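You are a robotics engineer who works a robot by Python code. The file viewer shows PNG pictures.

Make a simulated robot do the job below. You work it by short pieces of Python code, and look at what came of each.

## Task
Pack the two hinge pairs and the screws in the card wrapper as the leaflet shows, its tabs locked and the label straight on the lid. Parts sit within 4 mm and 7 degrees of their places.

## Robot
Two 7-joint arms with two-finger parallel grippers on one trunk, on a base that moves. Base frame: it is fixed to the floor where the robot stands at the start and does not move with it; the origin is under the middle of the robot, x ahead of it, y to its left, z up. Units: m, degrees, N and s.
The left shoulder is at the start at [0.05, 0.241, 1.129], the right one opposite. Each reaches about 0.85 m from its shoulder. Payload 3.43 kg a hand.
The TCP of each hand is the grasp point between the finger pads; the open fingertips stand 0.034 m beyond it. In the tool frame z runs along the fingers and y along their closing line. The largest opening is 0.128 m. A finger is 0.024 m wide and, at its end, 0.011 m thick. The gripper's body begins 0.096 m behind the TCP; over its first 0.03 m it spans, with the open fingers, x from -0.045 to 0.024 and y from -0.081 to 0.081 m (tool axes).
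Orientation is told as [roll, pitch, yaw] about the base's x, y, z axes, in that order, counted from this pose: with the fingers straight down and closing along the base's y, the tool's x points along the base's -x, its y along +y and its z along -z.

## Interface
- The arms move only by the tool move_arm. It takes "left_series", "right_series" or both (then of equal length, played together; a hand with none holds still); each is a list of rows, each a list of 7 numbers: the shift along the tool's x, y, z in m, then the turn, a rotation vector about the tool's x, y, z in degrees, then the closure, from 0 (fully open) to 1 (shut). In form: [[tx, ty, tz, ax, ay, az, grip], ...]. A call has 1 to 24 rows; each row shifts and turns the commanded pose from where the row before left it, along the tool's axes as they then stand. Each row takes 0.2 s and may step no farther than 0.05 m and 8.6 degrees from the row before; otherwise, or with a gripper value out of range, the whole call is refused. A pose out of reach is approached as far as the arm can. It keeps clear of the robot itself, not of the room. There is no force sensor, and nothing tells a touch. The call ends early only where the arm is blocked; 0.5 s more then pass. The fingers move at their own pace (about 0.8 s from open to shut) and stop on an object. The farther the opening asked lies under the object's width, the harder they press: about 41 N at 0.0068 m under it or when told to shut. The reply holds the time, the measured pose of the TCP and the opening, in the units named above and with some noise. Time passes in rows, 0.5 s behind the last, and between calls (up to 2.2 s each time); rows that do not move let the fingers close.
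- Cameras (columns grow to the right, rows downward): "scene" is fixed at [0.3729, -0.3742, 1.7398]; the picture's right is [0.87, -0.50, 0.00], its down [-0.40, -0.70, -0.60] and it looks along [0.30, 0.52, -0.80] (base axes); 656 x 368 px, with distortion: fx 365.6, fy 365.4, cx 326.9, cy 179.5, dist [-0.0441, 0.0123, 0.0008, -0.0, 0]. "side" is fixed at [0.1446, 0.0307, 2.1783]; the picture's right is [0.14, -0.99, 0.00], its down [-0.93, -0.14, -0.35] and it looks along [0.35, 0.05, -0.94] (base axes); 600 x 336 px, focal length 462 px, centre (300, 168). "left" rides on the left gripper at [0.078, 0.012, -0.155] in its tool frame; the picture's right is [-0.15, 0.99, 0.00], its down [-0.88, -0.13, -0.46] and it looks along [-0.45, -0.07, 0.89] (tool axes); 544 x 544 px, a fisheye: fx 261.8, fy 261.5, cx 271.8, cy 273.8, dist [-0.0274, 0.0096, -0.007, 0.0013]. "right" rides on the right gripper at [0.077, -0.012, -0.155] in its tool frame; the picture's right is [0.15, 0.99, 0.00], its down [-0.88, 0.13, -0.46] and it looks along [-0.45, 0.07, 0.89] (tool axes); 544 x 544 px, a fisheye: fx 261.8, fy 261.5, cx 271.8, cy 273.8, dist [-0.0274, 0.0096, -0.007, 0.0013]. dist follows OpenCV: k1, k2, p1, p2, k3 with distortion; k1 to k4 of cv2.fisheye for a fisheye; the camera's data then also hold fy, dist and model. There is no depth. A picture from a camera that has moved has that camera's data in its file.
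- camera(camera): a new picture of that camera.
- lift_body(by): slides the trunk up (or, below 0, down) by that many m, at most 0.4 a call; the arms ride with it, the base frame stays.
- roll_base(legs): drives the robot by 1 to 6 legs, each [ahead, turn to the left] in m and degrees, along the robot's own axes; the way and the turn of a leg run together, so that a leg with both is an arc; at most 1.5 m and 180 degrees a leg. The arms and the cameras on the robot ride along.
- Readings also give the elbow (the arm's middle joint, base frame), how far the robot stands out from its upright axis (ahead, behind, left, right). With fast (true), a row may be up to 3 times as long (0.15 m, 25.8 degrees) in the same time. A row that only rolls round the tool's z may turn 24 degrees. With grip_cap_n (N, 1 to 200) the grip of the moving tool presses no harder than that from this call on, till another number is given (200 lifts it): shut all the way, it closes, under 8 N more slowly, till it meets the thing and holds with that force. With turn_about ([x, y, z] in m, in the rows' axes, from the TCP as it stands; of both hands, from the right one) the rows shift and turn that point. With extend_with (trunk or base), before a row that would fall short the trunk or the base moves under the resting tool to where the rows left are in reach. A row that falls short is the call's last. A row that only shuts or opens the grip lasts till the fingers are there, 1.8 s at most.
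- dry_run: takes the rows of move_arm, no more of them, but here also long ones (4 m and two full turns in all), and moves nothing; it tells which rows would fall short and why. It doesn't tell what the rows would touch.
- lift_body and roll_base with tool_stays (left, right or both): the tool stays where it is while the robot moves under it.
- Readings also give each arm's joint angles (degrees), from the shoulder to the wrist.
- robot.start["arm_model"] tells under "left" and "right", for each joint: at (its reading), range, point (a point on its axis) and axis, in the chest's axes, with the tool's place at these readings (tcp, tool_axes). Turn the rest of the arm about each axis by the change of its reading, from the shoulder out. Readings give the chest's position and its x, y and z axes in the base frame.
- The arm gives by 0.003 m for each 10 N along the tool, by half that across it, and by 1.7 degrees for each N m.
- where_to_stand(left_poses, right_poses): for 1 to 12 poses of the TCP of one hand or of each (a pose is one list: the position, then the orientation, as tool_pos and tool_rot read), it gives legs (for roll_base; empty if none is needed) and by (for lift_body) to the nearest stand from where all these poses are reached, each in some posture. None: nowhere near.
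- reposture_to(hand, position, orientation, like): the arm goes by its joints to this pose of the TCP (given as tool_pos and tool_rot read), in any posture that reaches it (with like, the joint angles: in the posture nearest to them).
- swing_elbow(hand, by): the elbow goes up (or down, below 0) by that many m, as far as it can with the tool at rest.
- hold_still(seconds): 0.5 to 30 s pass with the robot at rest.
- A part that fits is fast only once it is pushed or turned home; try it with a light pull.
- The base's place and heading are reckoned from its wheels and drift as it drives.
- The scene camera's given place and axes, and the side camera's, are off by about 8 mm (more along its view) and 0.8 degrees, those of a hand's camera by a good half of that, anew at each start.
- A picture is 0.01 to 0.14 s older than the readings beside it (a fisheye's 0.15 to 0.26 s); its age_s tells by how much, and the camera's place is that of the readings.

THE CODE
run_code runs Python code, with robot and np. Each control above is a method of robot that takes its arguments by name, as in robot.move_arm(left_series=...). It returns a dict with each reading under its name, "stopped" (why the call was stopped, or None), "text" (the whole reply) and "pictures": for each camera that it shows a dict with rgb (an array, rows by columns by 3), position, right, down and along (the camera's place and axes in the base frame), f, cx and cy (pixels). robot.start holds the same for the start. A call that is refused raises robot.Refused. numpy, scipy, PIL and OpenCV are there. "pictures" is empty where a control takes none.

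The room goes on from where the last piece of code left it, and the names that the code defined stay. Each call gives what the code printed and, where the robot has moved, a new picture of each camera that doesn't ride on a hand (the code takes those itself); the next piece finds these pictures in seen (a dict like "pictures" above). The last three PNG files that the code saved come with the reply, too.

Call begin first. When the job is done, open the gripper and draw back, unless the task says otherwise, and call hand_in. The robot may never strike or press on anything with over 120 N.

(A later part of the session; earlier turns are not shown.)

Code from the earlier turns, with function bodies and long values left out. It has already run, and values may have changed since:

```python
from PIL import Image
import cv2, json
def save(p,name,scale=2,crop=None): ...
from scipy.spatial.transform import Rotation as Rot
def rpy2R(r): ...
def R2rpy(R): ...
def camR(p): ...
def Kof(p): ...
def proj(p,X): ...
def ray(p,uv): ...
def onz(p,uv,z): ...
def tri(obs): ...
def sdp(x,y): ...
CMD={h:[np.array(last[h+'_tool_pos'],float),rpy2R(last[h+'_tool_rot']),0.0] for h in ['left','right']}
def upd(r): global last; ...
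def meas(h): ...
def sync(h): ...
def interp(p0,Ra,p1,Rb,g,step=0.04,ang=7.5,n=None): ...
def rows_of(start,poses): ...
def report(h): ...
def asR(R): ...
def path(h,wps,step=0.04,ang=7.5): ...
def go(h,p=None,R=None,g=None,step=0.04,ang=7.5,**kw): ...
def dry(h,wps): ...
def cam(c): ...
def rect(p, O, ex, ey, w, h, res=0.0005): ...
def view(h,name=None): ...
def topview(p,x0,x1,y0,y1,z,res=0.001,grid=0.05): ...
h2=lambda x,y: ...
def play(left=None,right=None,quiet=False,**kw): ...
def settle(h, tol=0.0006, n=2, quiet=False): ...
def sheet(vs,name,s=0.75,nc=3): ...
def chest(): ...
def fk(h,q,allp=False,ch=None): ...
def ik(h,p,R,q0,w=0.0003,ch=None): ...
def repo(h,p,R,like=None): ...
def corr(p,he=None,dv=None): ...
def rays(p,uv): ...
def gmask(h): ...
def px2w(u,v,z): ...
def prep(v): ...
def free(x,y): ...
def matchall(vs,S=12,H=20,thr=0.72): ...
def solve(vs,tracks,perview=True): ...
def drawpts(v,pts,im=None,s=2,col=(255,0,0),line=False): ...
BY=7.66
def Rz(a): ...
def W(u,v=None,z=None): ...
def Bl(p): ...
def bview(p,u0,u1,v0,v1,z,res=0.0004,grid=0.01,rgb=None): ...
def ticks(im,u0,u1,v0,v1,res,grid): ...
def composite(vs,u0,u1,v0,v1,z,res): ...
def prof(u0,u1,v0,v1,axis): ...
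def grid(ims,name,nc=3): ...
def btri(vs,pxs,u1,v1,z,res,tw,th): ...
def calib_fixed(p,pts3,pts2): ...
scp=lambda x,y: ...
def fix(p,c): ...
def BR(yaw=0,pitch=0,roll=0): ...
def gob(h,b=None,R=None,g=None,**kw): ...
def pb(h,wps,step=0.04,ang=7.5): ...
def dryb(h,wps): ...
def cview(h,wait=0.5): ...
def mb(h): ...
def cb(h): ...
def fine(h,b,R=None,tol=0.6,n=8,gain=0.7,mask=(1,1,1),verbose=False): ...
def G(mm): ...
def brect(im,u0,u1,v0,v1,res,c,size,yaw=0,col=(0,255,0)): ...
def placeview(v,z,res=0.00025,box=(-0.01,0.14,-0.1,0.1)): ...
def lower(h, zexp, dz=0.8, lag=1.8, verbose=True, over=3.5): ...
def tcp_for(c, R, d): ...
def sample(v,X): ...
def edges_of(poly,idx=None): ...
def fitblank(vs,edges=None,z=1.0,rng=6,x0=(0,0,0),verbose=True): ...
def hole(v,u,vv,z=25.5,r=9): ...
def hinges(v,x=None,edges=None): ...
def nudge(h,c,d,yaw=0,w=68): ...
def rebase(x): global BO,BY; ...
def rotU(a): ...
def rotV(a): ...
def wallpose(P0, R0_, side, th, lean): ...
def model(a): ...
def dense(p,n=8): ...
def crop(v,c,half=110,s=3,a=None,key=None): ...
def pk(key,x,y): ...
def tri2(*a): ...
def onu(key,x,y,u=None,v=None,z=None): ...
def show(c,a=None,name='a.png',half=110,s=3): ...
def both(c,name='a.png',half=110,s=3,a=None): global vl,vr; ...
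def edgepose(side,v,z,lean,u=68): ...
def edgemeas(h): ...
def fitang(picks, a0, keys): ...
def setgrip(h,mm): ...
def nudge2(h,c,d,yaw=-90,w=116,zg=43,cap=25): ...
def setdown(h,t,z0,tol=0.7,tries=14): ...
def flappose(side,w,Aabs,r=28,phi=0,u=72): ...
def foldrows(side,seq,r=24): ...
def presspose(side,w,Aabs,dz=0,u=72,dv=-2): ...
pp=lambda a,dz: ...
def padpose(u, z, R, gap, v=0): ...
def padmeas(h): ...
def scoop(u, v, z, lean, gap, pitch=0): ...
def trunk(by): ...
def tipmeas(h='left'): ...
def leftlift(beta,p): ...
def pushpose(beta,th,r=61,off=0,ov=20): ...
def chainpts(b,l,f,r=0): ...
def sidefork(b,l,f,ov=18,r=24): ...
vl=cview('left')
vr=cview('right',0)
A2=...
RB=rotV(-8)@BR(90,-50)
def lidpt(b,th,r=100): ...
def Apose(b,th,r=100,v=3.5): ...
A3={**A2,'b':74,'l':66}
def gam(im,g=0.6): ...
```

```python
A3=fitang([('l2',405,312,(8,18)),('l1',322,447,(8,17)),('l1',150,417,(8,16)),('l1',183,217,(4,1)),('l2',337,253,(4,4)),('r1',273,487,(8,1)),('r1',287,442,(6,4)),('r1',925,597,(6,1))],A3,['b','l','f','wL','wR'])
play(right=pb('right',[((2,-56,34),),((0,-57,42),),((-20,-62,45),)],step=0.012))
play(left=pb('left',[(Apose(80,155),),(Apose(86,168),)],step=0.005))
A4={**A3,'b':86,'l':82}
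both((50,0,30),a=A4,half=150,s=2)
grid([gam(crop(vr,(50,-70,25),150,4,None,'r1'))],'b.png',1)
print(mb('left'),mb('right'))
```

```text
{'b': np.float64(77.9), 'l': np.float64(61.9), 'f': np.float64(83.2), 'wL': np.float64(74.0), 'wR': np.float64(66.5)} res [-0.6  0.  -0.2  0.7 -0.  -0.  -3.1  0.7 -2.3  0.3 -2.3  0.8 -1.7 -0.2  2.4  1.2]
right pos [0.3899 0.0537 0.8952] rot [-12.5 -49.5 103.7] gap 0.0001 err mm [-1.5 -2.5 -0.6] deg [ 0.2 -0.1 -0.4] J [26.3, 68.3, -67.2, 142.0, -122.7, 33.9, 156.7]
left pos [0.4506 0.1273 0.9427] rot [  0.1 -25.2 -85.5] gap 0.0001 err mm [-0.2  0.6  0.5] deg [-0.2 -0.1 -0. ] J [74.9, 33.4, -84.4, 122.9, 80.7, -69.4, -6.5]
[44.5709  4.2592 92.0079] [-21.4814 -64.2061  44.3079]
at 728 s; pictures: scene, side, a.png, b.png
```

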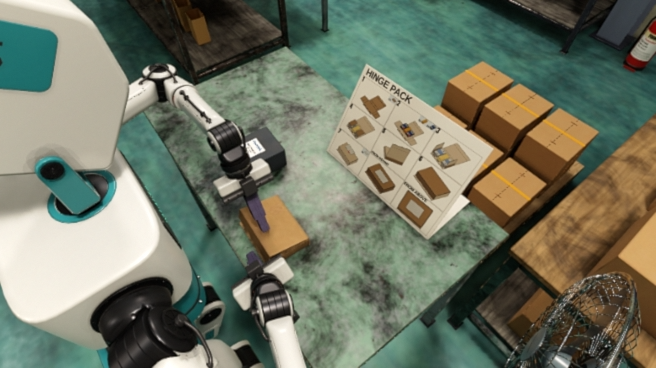

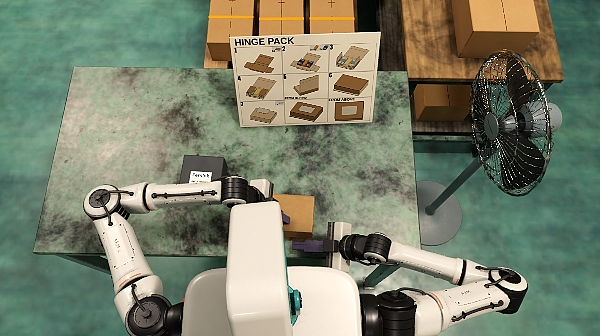

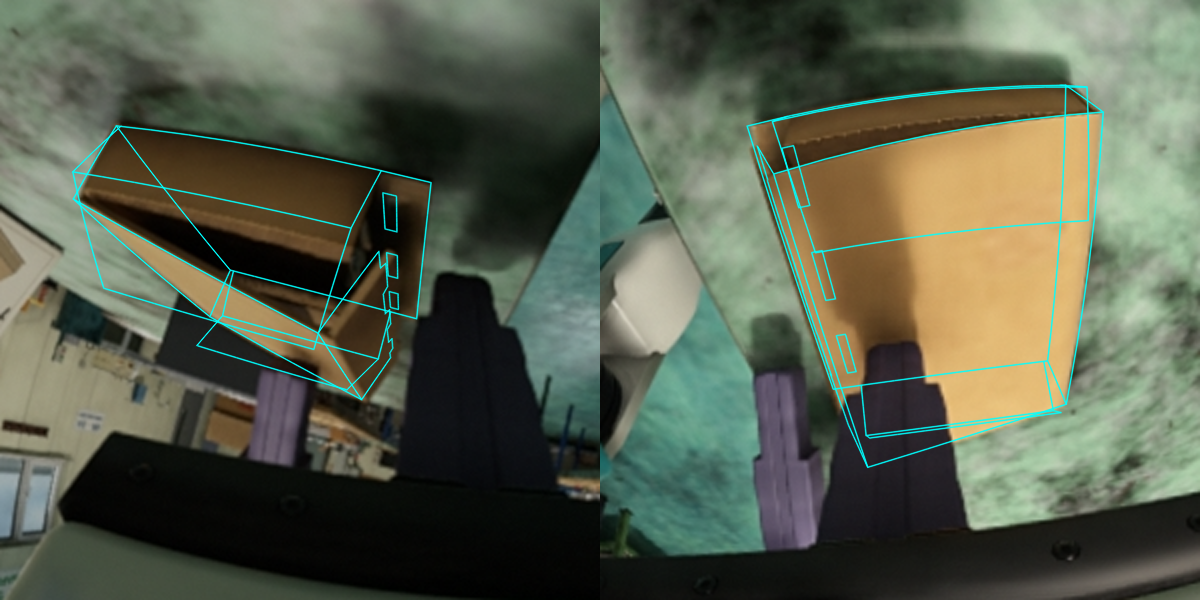

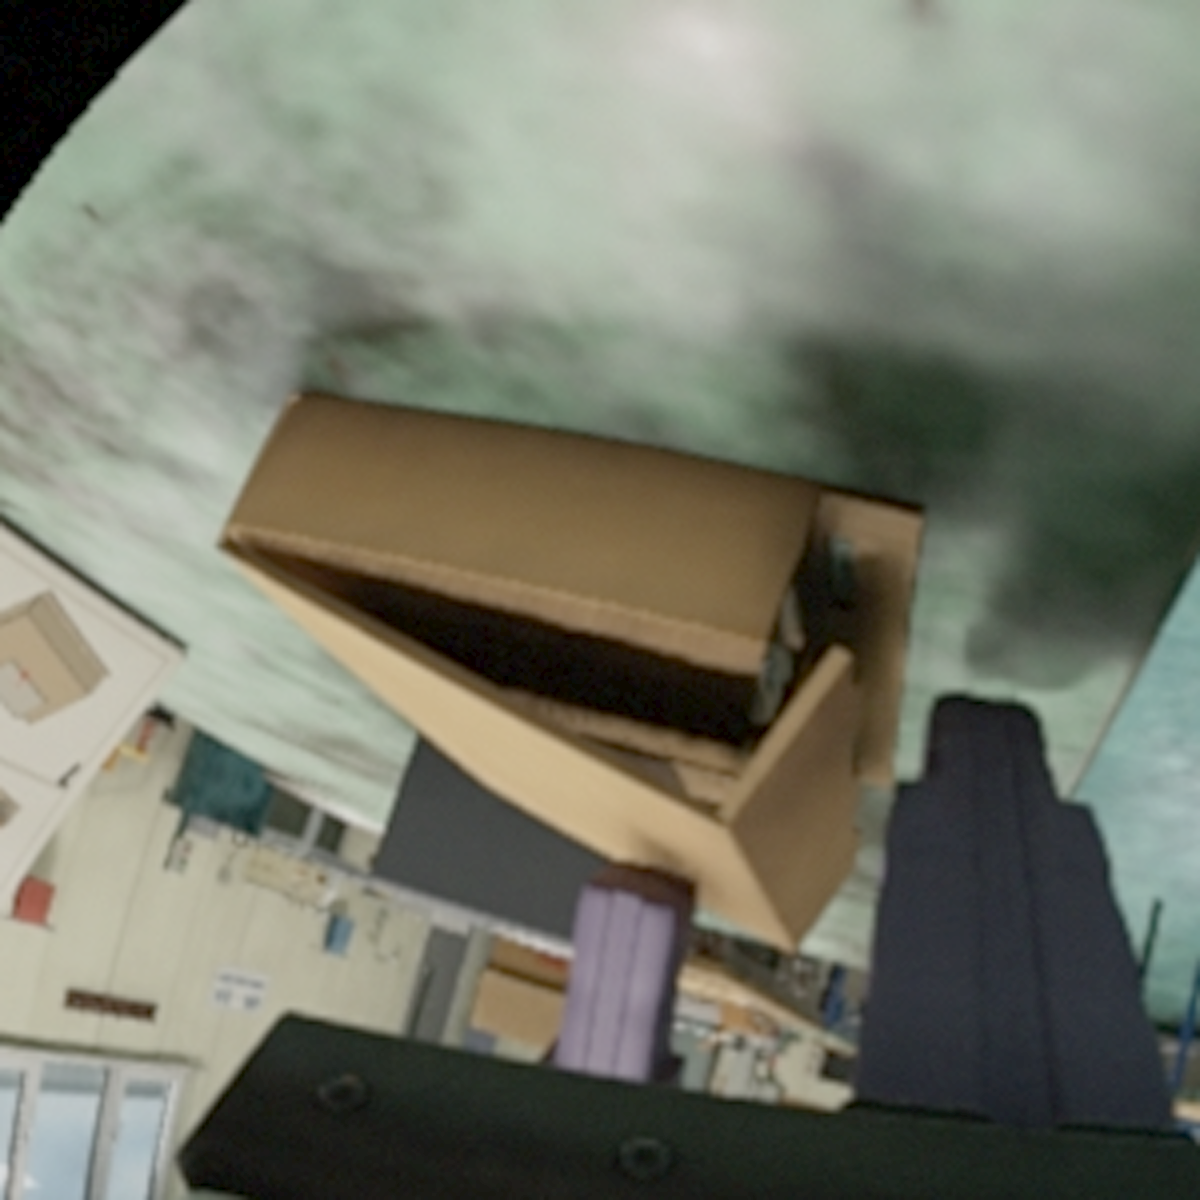

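```python
A4=fitang([('r1',222,545,(8,1)),('r1',727,822,(8,2)),('r1',843,648,(8,3)),('r1',795,948,(8,17)),('r1',232,525,(6,4)),('r1',768,640,(6,1))],A4,['b','l','f','wR'])
play(left=pb('left',[(Apose(88,176),)],step=0.004))
A5={**A4,'b':88,'l':88,'wL':88,'wR':88,'fL':90,'fR':90}
both((50,0,30),a=A5,half=150,s=2)
grid([gam(crop(vr,(15,-70,15),75,8,None,'r1'))],'b.png',1)
print(mb('left'),mb('right'))
```

```text
{'b': np.float64(93.9), 'l': np.float64(74.4), 'f': np.float64(85.1), 'wR': np.float64(85.1)} res [-0.   1.  -0.1 -0.8 -0.4  0.7  0.8  0.3 -2.1  0.6 -1.4  1.2]
left pos [0.4462 0.1276 0.927 ] rot [  0.1 -25.1 -85.5] gap 0.0001 err mm [-1.3  1.2 -1.4] deg [-0.1 -0.1 -0. ] J [73.4, 33.5, -85.6, 123.1, 78.4, -68.4, -6.4]
[40.3004  4.8004 76.4079] [-21.4734 -64.1065  44.3079]
at 730 s; pictures: scene, side, a.png, b.png
```

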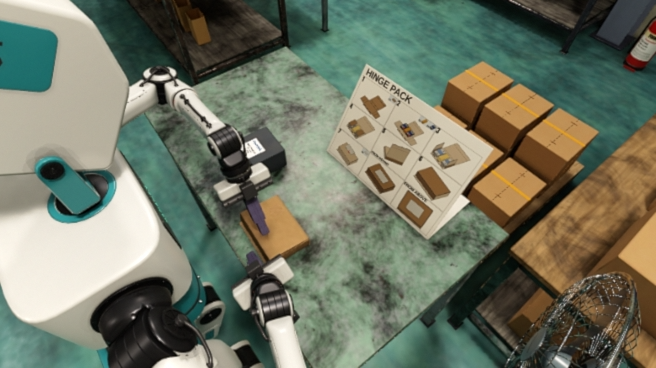

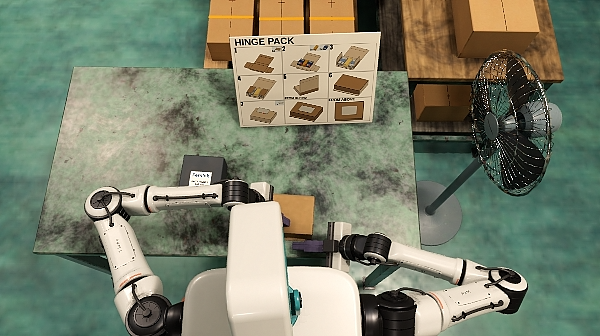

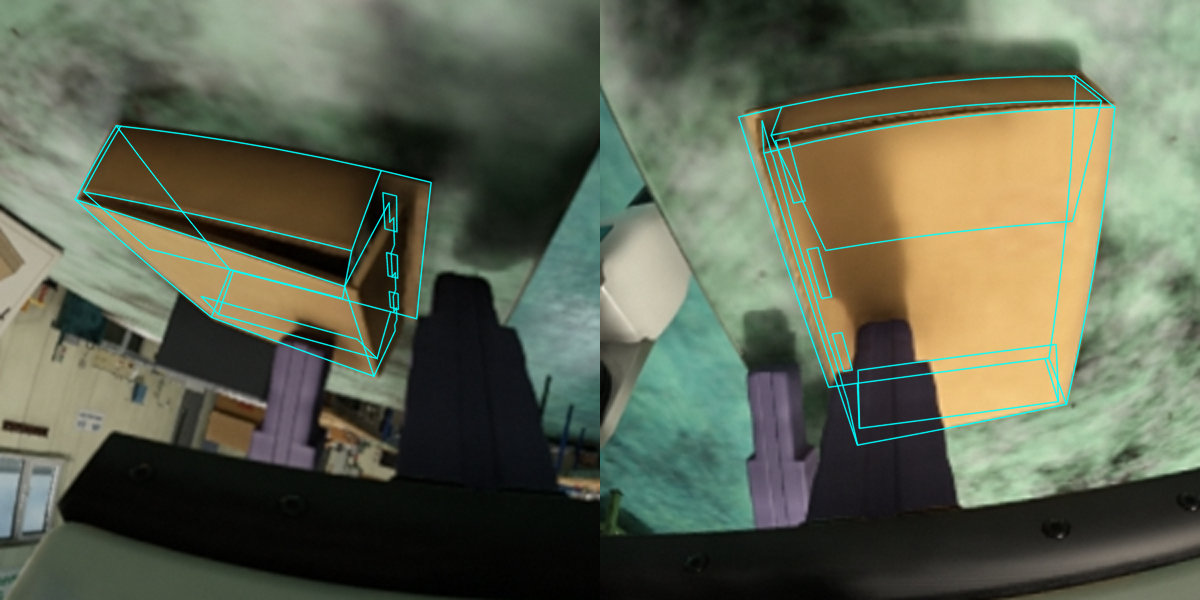

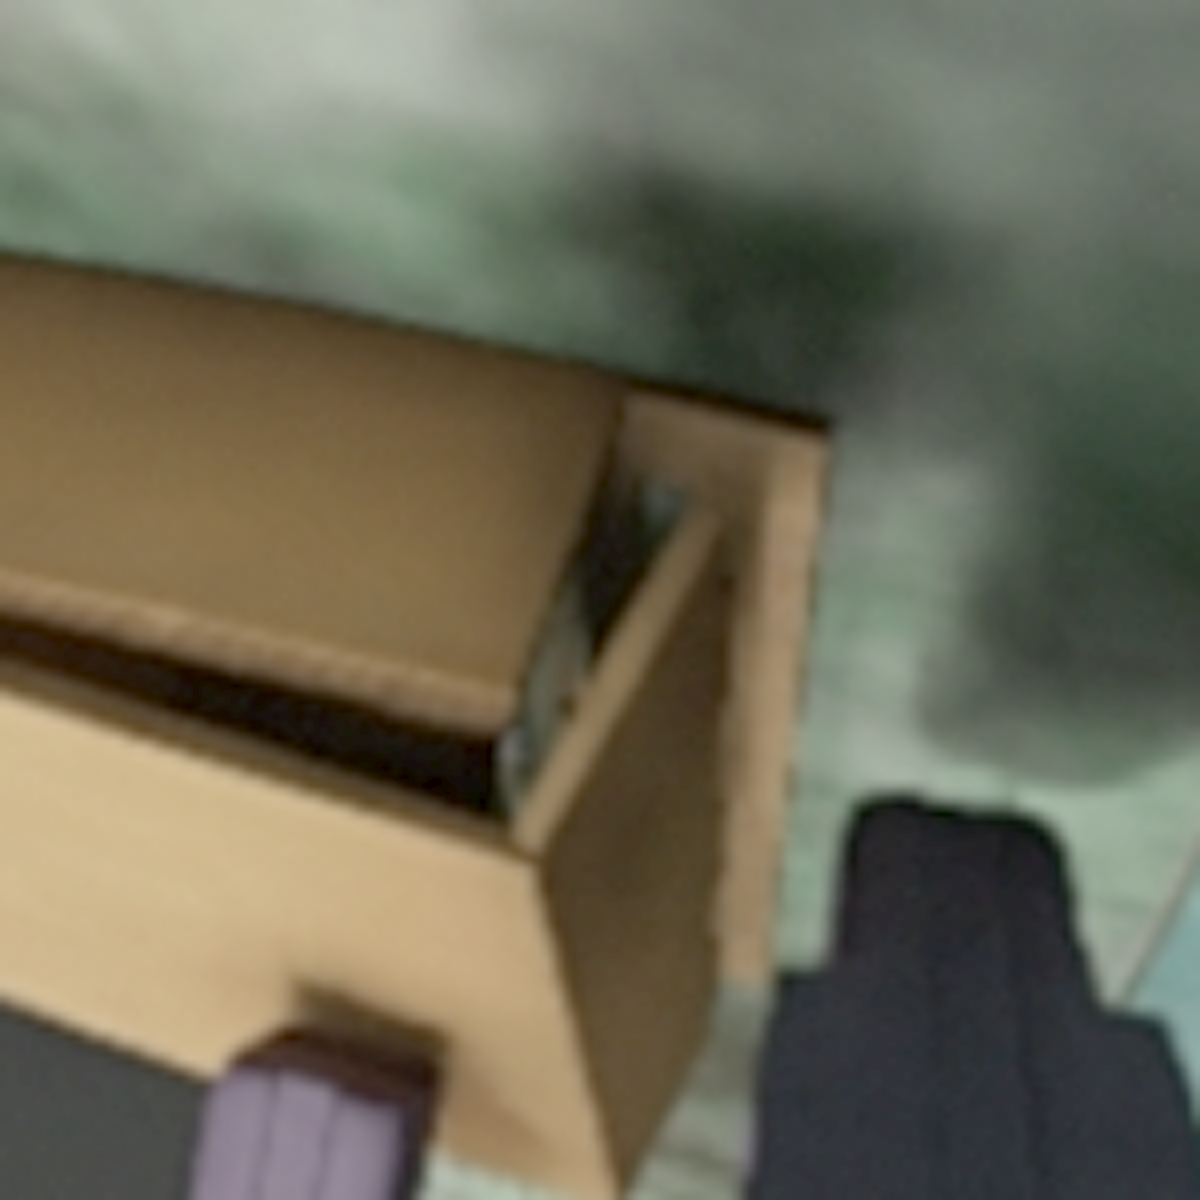

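```python
def endview(v,vv=-83.3,u0=-10,u1=140,z0=-8,z1=60,s=8,g=0.6,lines=True):
    im=gam(rect(v,W(u0/1000,vv/1000,z1/1000),Rz(BY)[:,0],[0,0,-1],(u1-u0)/1000,(z1-z0)/1000,0.001/s),g).copy()
    for u in range(int(np.ceil(u0/5)*5),u1,5):
        X=int((u-u0)*s);cv2.line(im,(X,im.shape[0]-(14 if u%10==0 else 7)),(X,im.shape[0]),(255,255,0),1)
        if u%10==0: cv2.putText(im,str(u),(X-8,im.shape[0]-18),0,0.4,(255,255,0),1)
        for z in range(0,z1,5):
            if lines: cv2.circle(im,(X,int((z1-z)*s)),1,(0,255,255),-1)
    for z in range(0,z1,10): cv2.putText(im,str(z),(2,int((z1-z)*s)+4),0,0.4,(255,255,0),1)
    return im
Image.fromarray(endview(vr)).save('a.png')
Image.fromarray(endview(vl,83.3)).save('b.png')
```

```text
at 730 s; pictures: a.png, b.png
```

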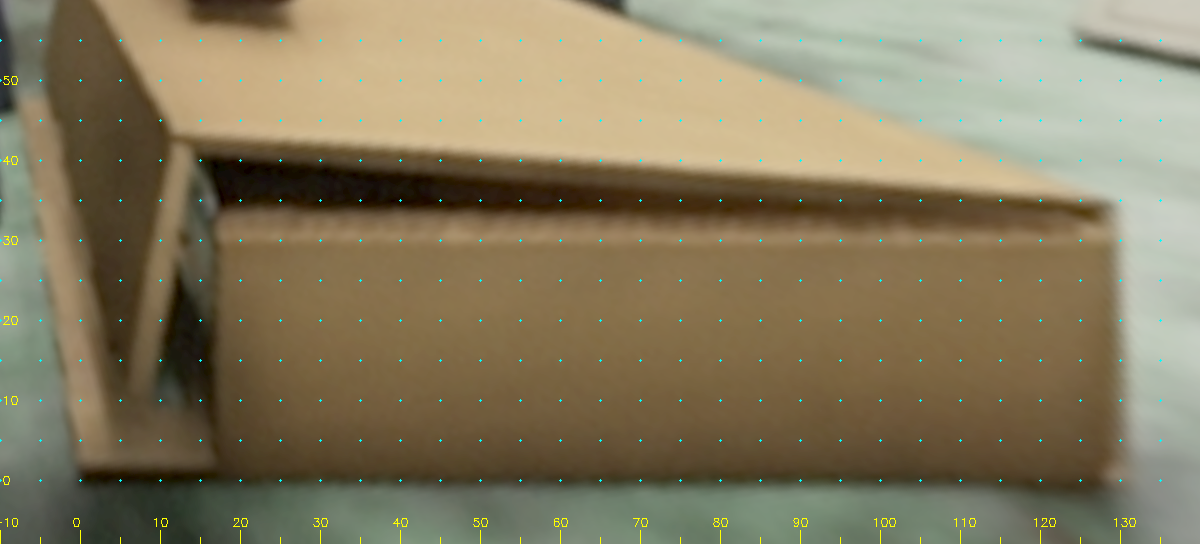

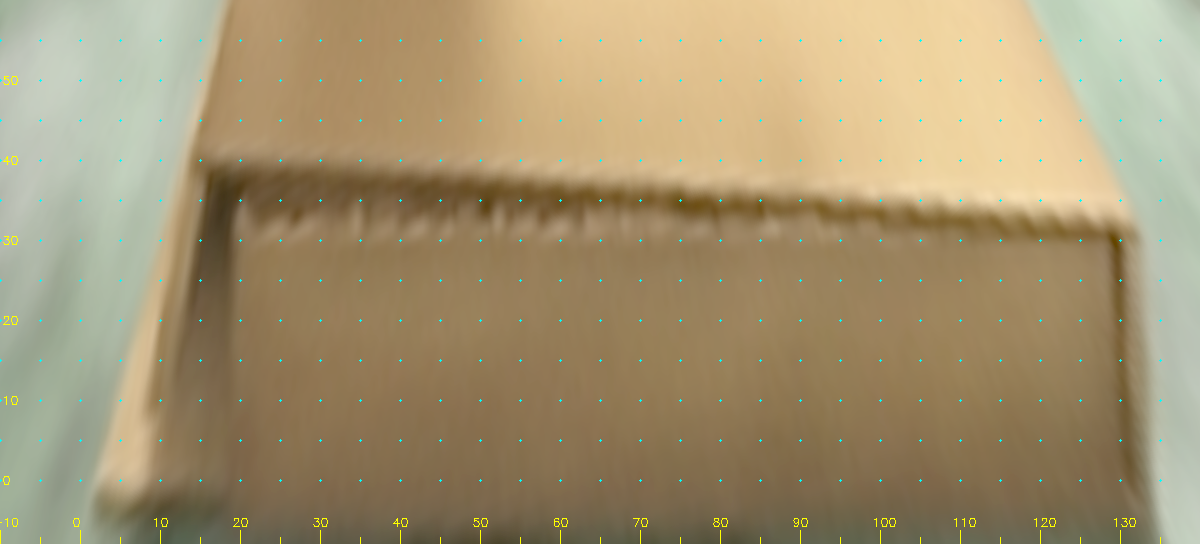

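```python
RB2=Rz(-4)@RB
dryb('right',[((-18,-21,42),RB2),((0,-21,42),)])
play(right=pb('right',[((-18,-21,42),RB2),((-10,-21,42),)],step=0.012))
play(right=pb('right',[((-3,-21,42),)],step=0.002),left=pb('left',[((43,3.5,76),)],step=0.001))
vr=cview('right');vl=cview('left',0)
grid([endview(vr,u1=65,s=9),endview(vl,83.3,u1=65,s=9)],'a.png',2)
grid([gam(crop(vr,(15,-50,15),100,6,None,'r1'))],'b.png',1)
print(mb('left'),mb('right'))
```

```text
every row is in reach
right pos [0.3975 0.097  0.8922] rot [-12.6 -49.3 100.1] gap 0.0001 err mm [-0.6 -0.9 -0.6] deg [-0.  -0.2 -0.1] J [20.3, 54.8, -61.2, 140.5, -135.6, 45.1, 167.1]
left pos [0.4478 0.1272 0.9269] rot [  0.  -25.2 -85.5] gap 0.0001 err mm [-1.2  0.7  0.1] deg [-0.2 -0.  -0.1] J [73.1, 33.4, -85.7, 122.5, 78.3, -68.2, -6.9]
right pos [0.4054 0.0976 0.8924] rot [-12.5 -49.3 100. ] gap 0.0001 err mm [ 0.3 -0.8 -0.4] deg [-0.  -0.1 -0.1] J [14.9, 52.1, -53.8, 139.7, -132.4, 48.6, 161.9]
[41.8715  4.3742 76.2079] [ -2.6558 -21.8688  41.8079]
at 733 s; pictures: scene, side, a.png, b.png
```

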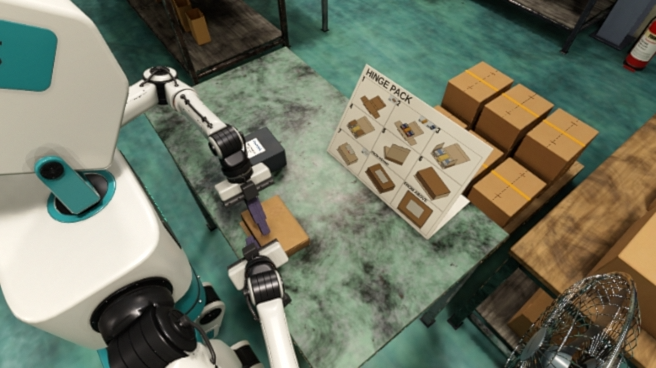

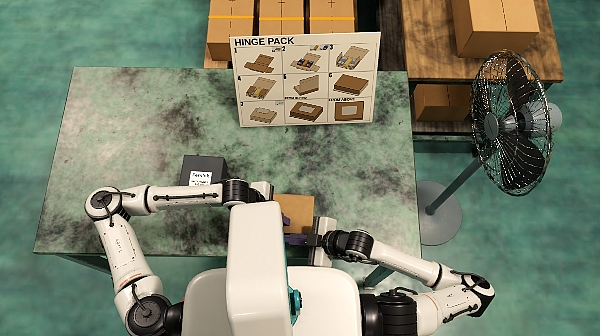

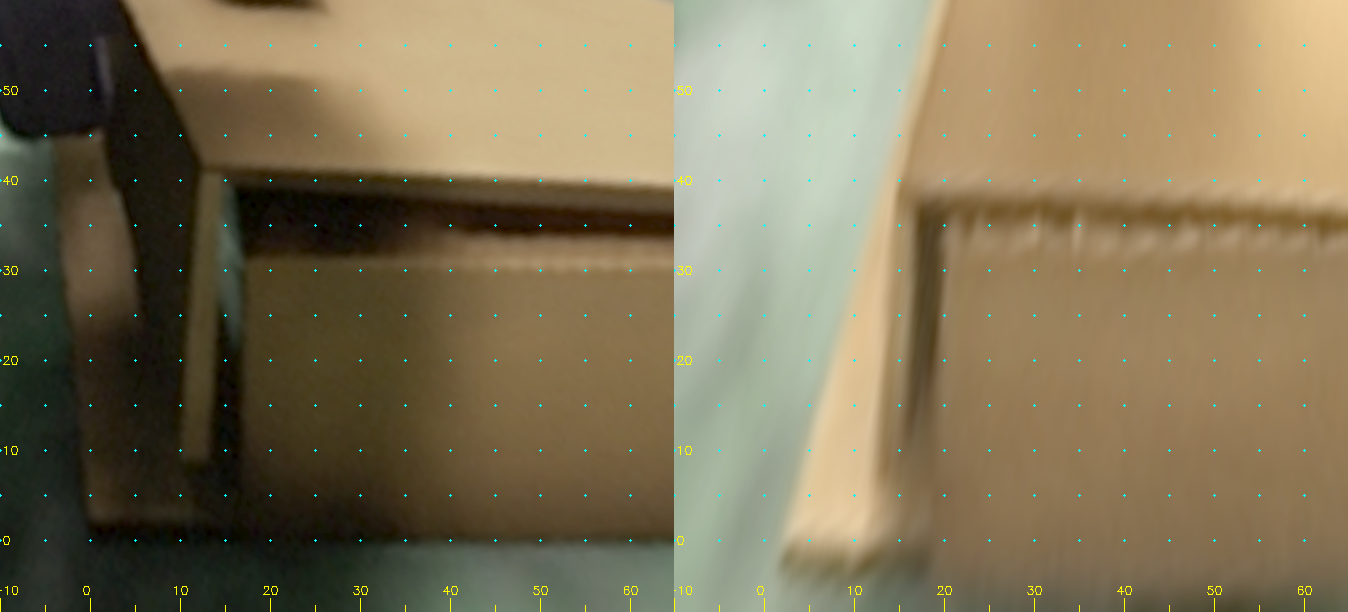

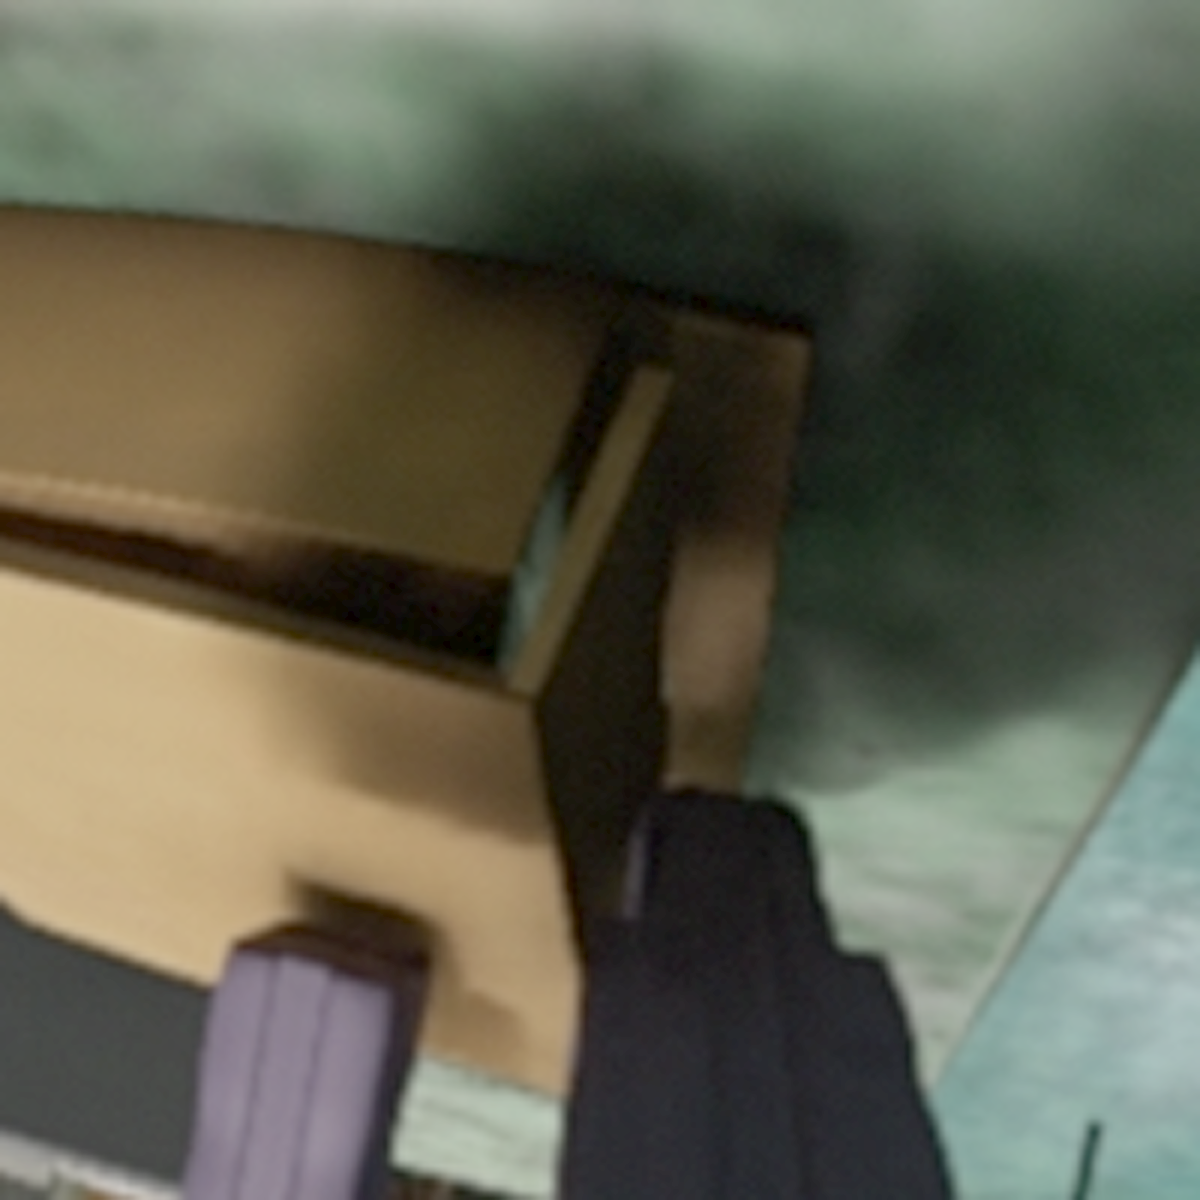

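```python
def ends():
    global vr,vl
    vr=cview('right');vl=cview('left',0)
    grid([endview(vr,u1=65,s=9,g=0.5),endview(vl,83.3,u1=65,s=9)],'a.png',2)
    print(np.round(mb('left'),1),np.round(cb('left'),1),np.round(mb('right'),1),np.round(cb('right'),1))
play(right=pb('right',[((-0.4,-21,42),),((-0.4,-21,40),)],step=0.001),left=pb('left',[((43.4,3.5,76),),((43.4,3.5,73.8),)],step=0.0005),quiet=True)
ends()
```

```text
[42.7  4.9 74.2] [43.4  3.5 73.8] [ -1.4 -21.1  39.3] [ -0.4 -21.   40. ]
at 735 s; pictures: scene, side, a.png
```

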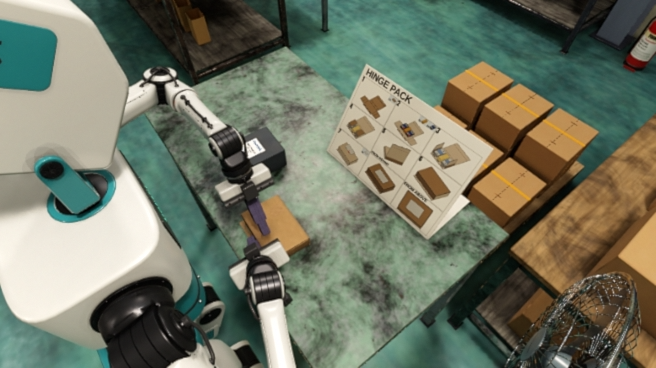

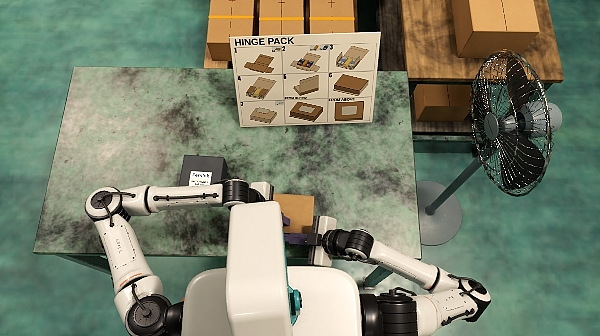

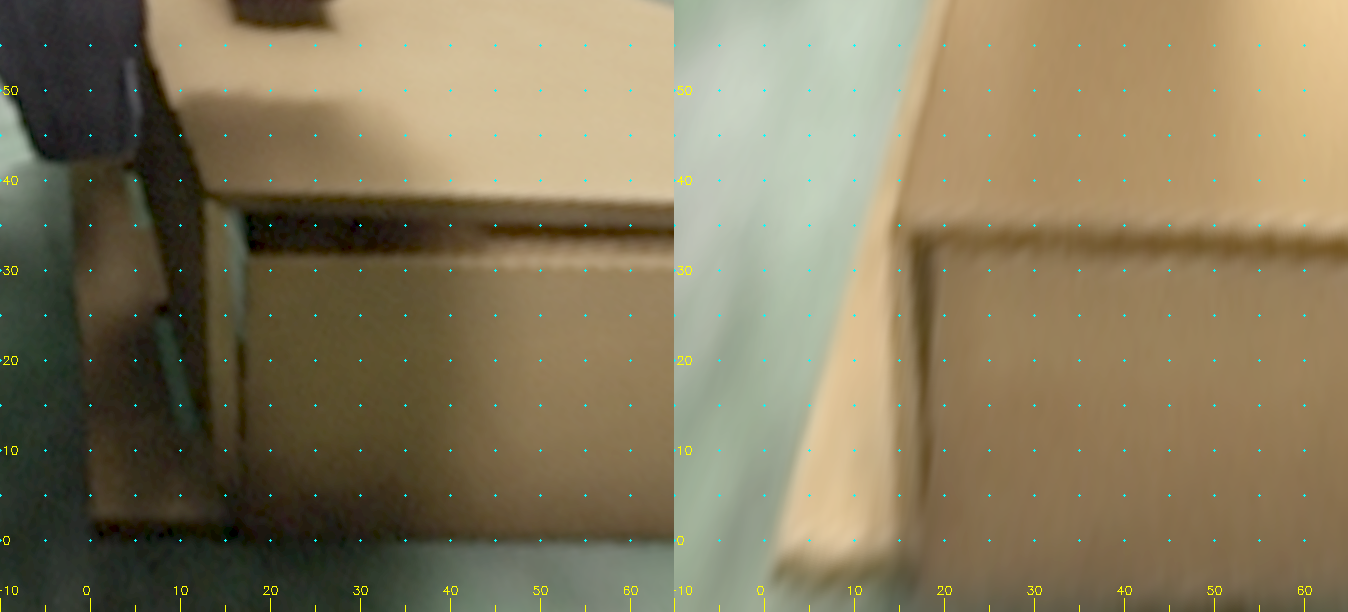

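```python
for zl,ur,zr in((72.5,-1.0,39.3),(71.2,-1.2,38.6),(70,-1.4,38),(68.5,-1.4,38)):
    play(right=pb('right',[((ur,-21,zr),)]),left=pb('left',[((43.4,3.5,zl),)]),quiet=True)
    print(zl,np.round(mb('left'),1),np.round(mb('right'),1))
ends()
```

```text
72.5 [43.2  4.  72.2] [ -0.8 -21.9  38.4]
71.2 [42.9  5.1 71.1] [ -1.2 -22.5  36.9]
70 [42.9  5.2 71. ] [ -1.3 -22.4  36.9]
68.5 [42.9  5.2 70.9] [ -1.4 -22.3  36.9]
[42.9  5.2 70.9] [43.4  3.5 68.5] [ -1.4 -22.3  36.9] [ -1.4 -21.   38. ]
at 737 s; pictures: scene, side, a.png
```

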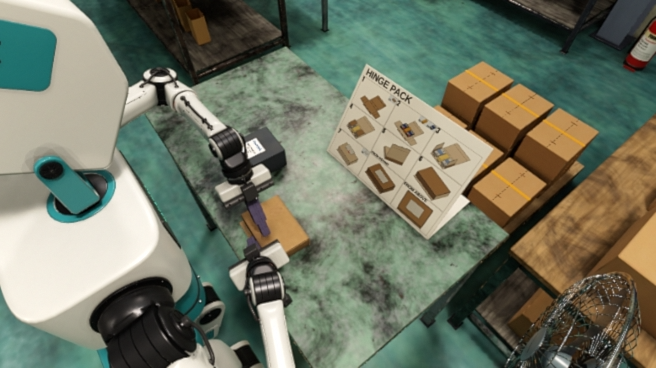

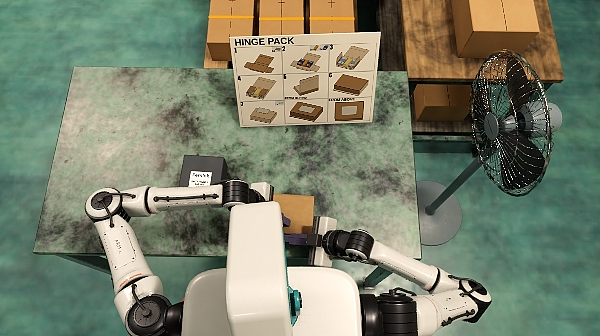

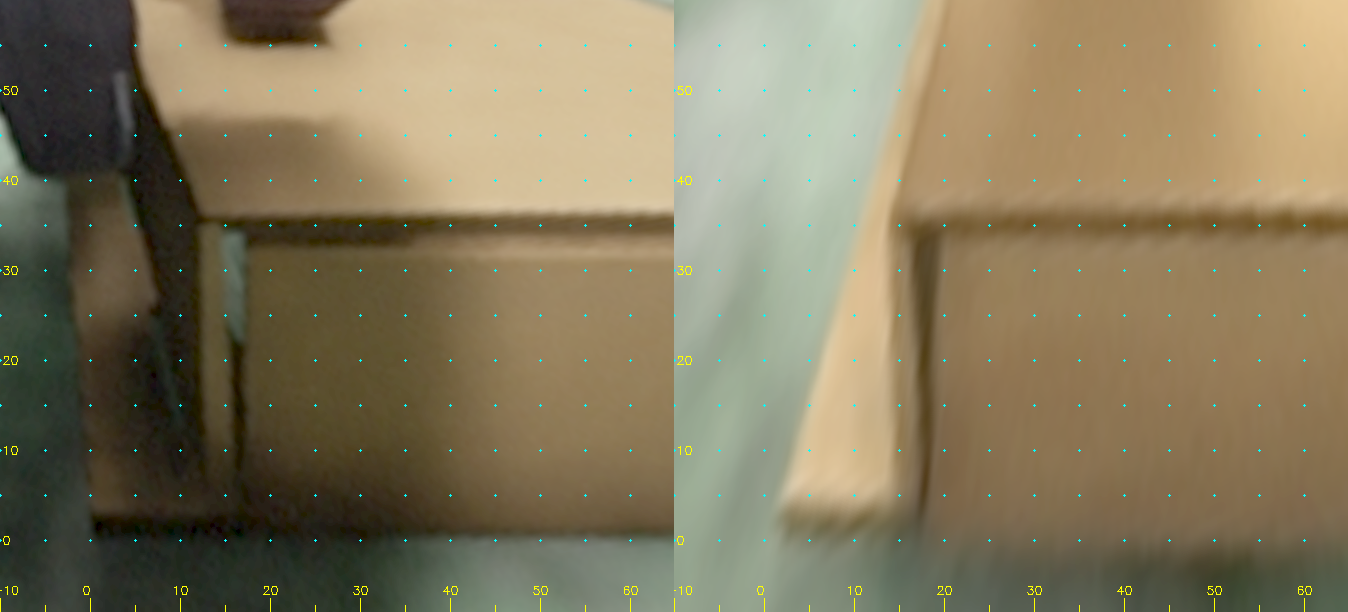

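```python
for zl in(67,65.5):
    play(left=pb('left',[((43.4,3.5,zl),)]),quiet=True);print(zl,np.round(mb('left'),1),np.round(np.degrees(Rot.from_matrix(CMD['left'][1]@meas('left')[1].T).as_rotvec()),1))
play(right=pb('right',[((-6,-21,39),),((-14,-40,45),)],step=0.005),quiet=True)
vr=cview('right');i1=endview(vr,u1=65,s=9,g=0.5)
play(left=pb('left',[((43.4,4,72),),((43.4,4.5,77),)],step=0.002),quiet=True)
vr=cview('right');i2=endview(vr,u1=65,s=9,g=0.5)
grid([i1,i2],'a.png',2);print(mb('left'))
grid([gam(crop(vr,(15,-50,15),100,6,None,'r1'))],'b.png',1)
```

```text
67 [42.8  5.2 70.9] [0.4 0.1 0.2]
65.5 [42.8  5.2 70.8] [0.4 0.3 0. ]
[41.644   5.2952 76.6079]
at 742 s; pictures: scene, side, a.png, b.png
```

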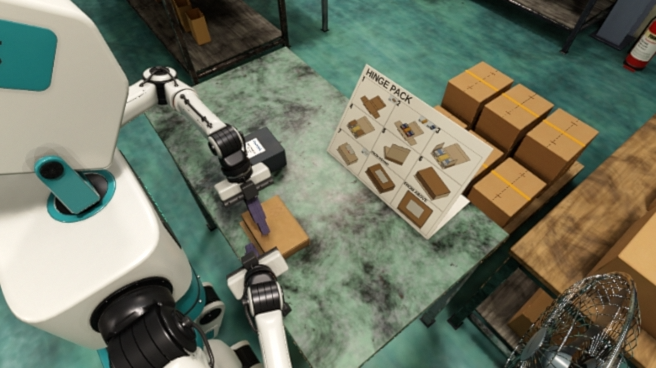

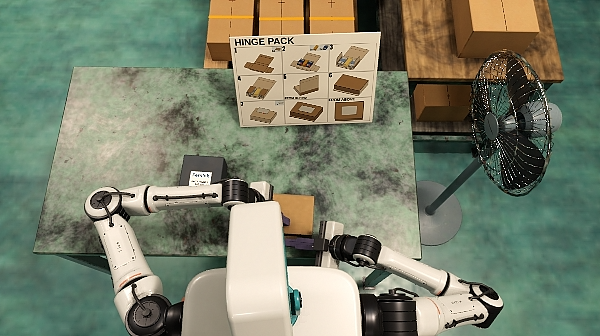

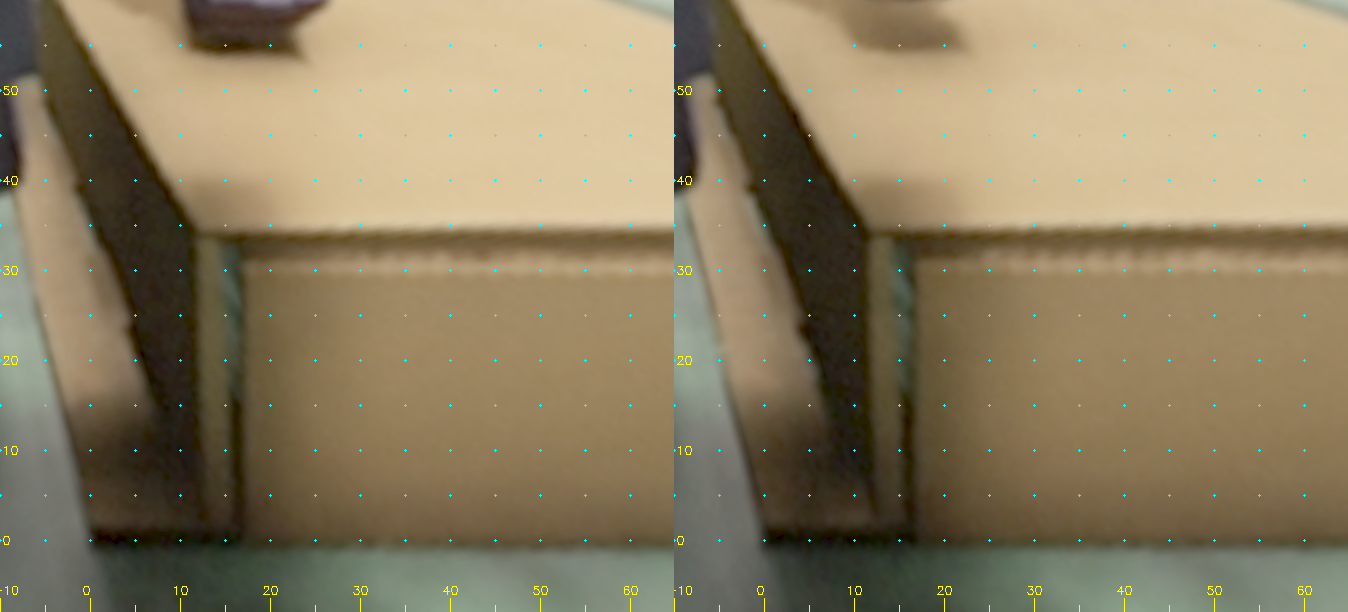

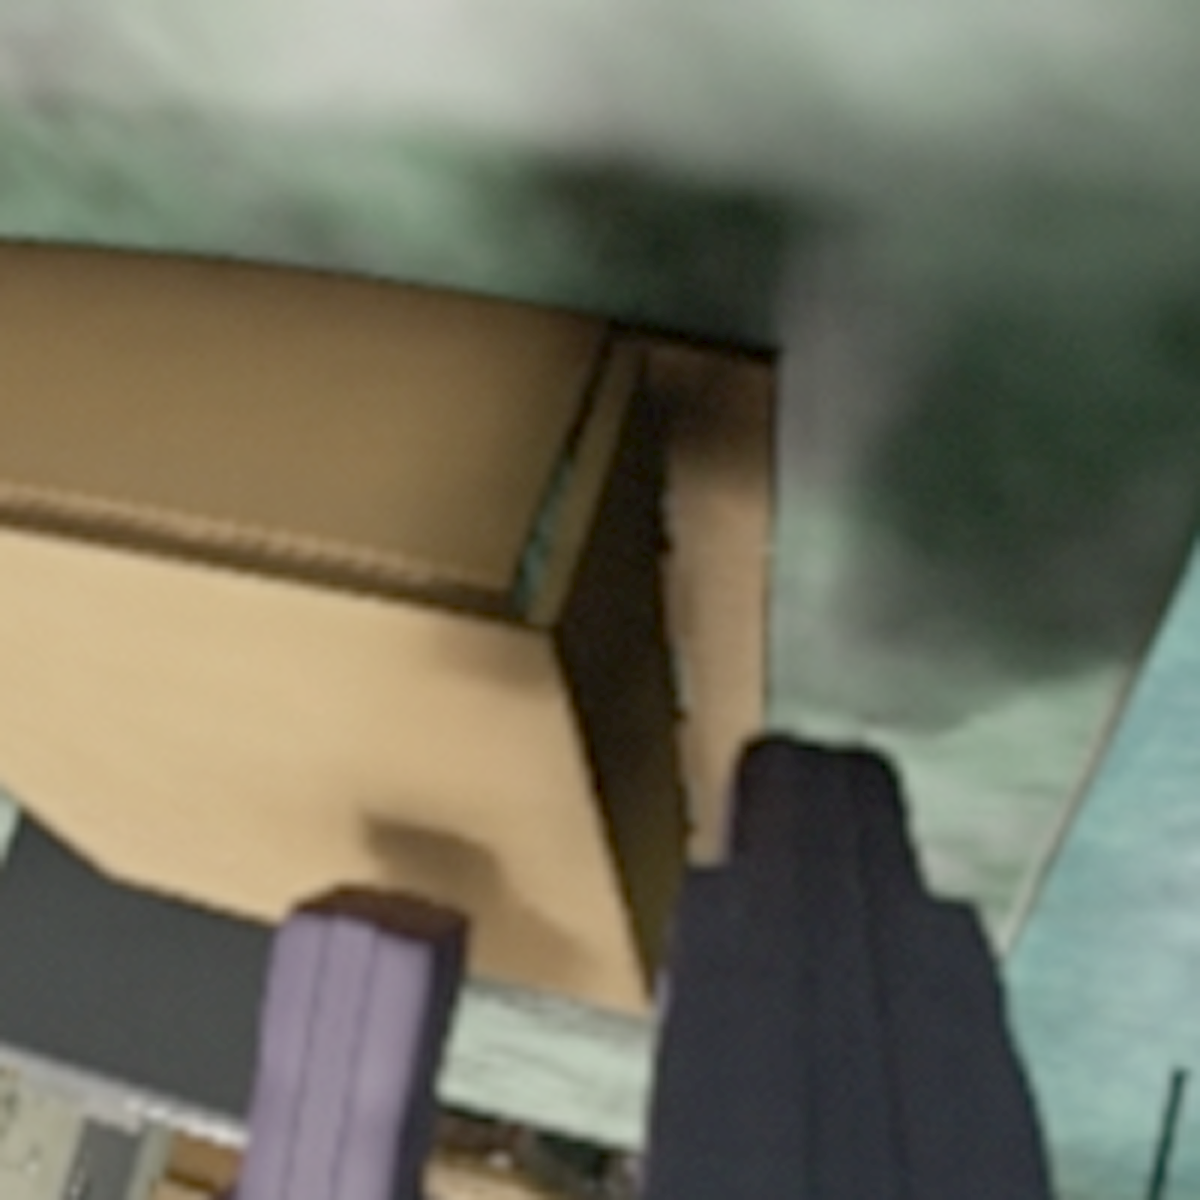

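```python
play(right=pb('right',[((-18,-90,60),),((-15,-150,75),RB)],step=0.02),quiet=True)
dryb('left',[((27,58,82),),((27,-52,82),)])
for v_ in(58.5,-51.5):
    play(left=pb('left',[((cb('left')[0],cb('left')[1],84),),((27,v_,84),),((27,v_,76),)],step=0.02),quiet=True)
    for zl in(72,70,68,66):
        play(left=pb('left',[((27,v_,zl),)],step=0.002),quiet=True);print(v_,zl,np.round(mb('left'),1))
    play(left=pb('left',[((27,v_,72),),((27,v_,84),)],step=0.006),quiet=True)
play(left=pb('left',[((40,30,110),),((40,120,130),)],step=0.03),quiet=True)
A6={**A5,'b':90,'l':90,'f':90,'wL':90,'wR':90}
both((50,0,30),a=A6,half=150,s=2)
grid([endview(vr),endview(vl,83.3)],'b.png',1)
```

```text
NOTE ['right hand out of reach, approached as far as the arm can: row 3 (row 3: joint 4 at its end (1 is at the shoulder); short by 0.019 m and 0.0 degrees)']
STOPPED None
right pos [0.3973 0.045  0.9034] rot [-12.4 -49.6 100.1] gap 0.0001 err mm [ -6.1  76.1 -22.4] deg [ 0.3  0.  -3.9] J [5.3, 66.0, -44.0, 143.8, -121.6, 40.2, 153.5]
every row is in reach
58.5 72 [26.5 58.8 70.2]
58.5 70 [26.  59.4 71.4]
58.5 68 [26.  59.4 71.3]
58.5 66 [26.1 59.5 71.1]
-51.5 72 [ 26.6 -52.7  71.6]
-51.5 70 [ 26.6 -52.7  71.5]
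-51.5 68 [ 26.6 -52.7  71.4]
-51.5 66 [ 26.5 -52.6  71.3]
at 755 s; pictures: scene, side, a.png, b.png
```

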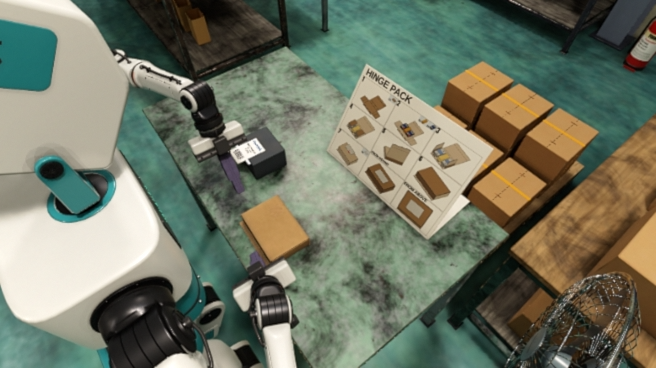

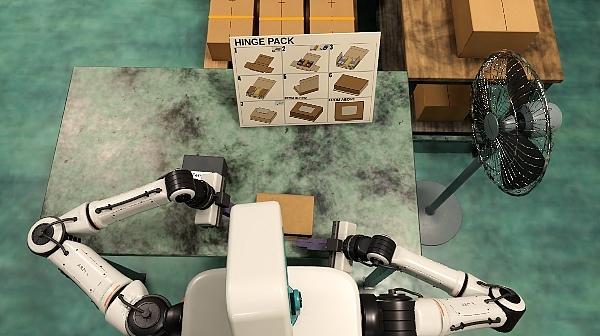

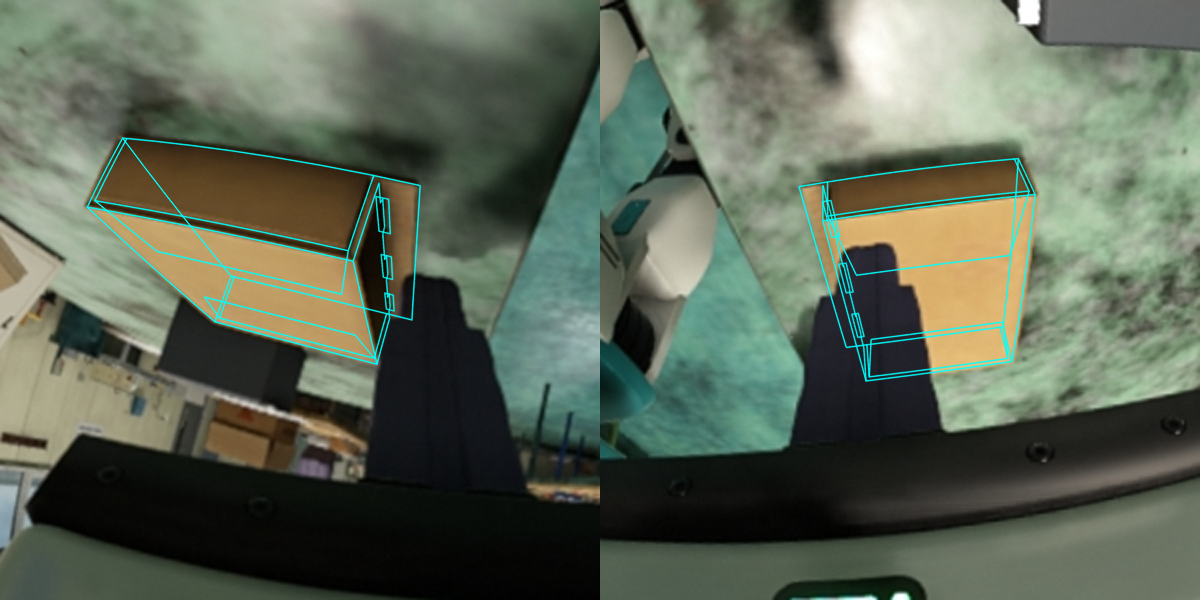

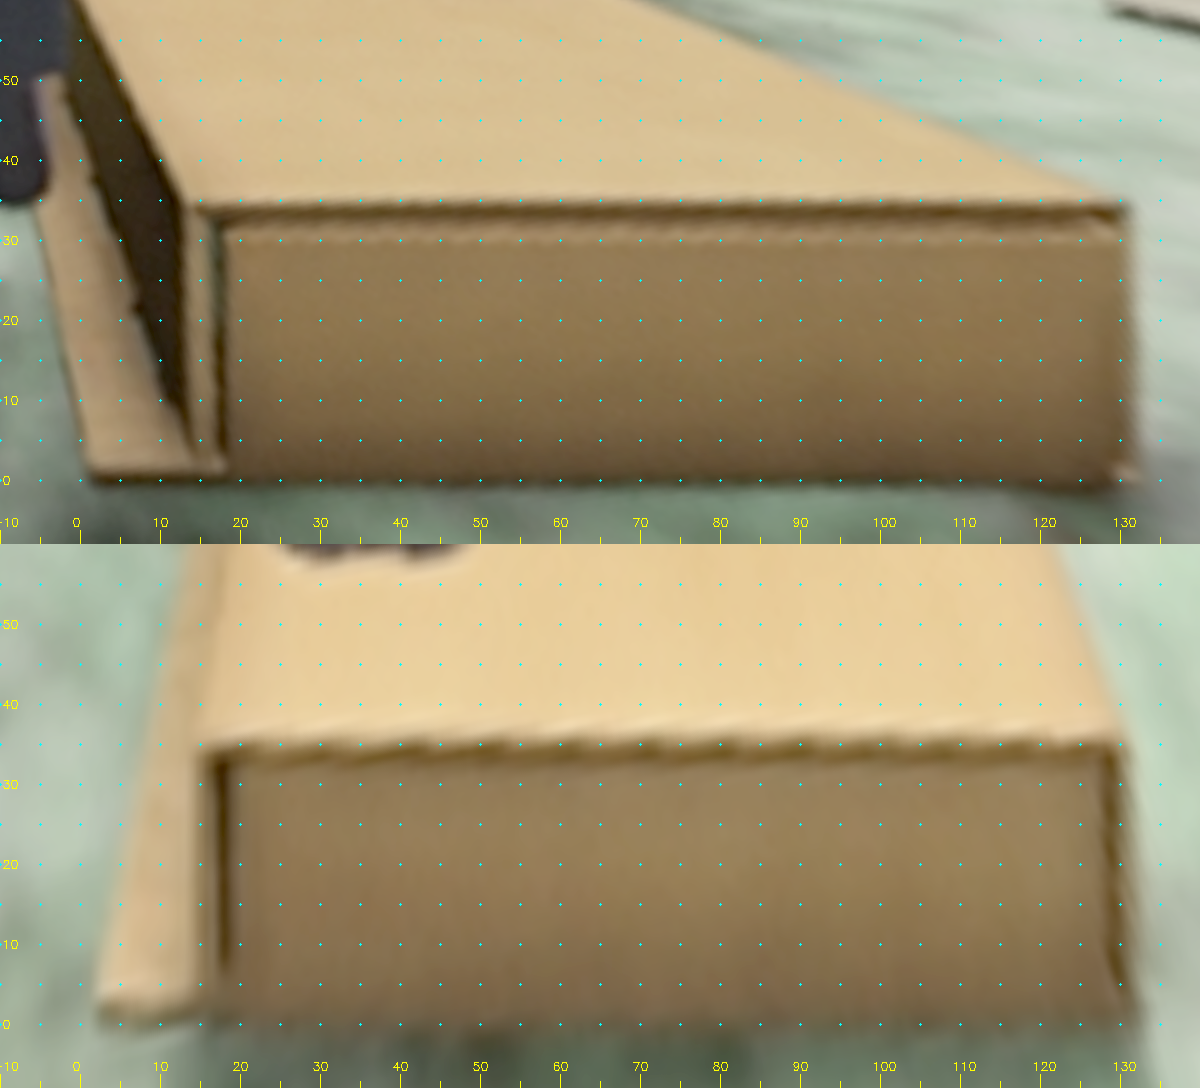

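```python
print(cb('right'),mb('right'))
R_=CMD['right'][1]
dryb('right',[((-8,-76,62),BR(90,-50)),((-4,-80,76),),((50,-130,95),),((90,-200,130),)])
```

```text
[-15.0117 -73.6504  52.6079] [-15.7095 -73.5947  52.6079]
every row is in reach
at 755 s; pictures: scene, side
```

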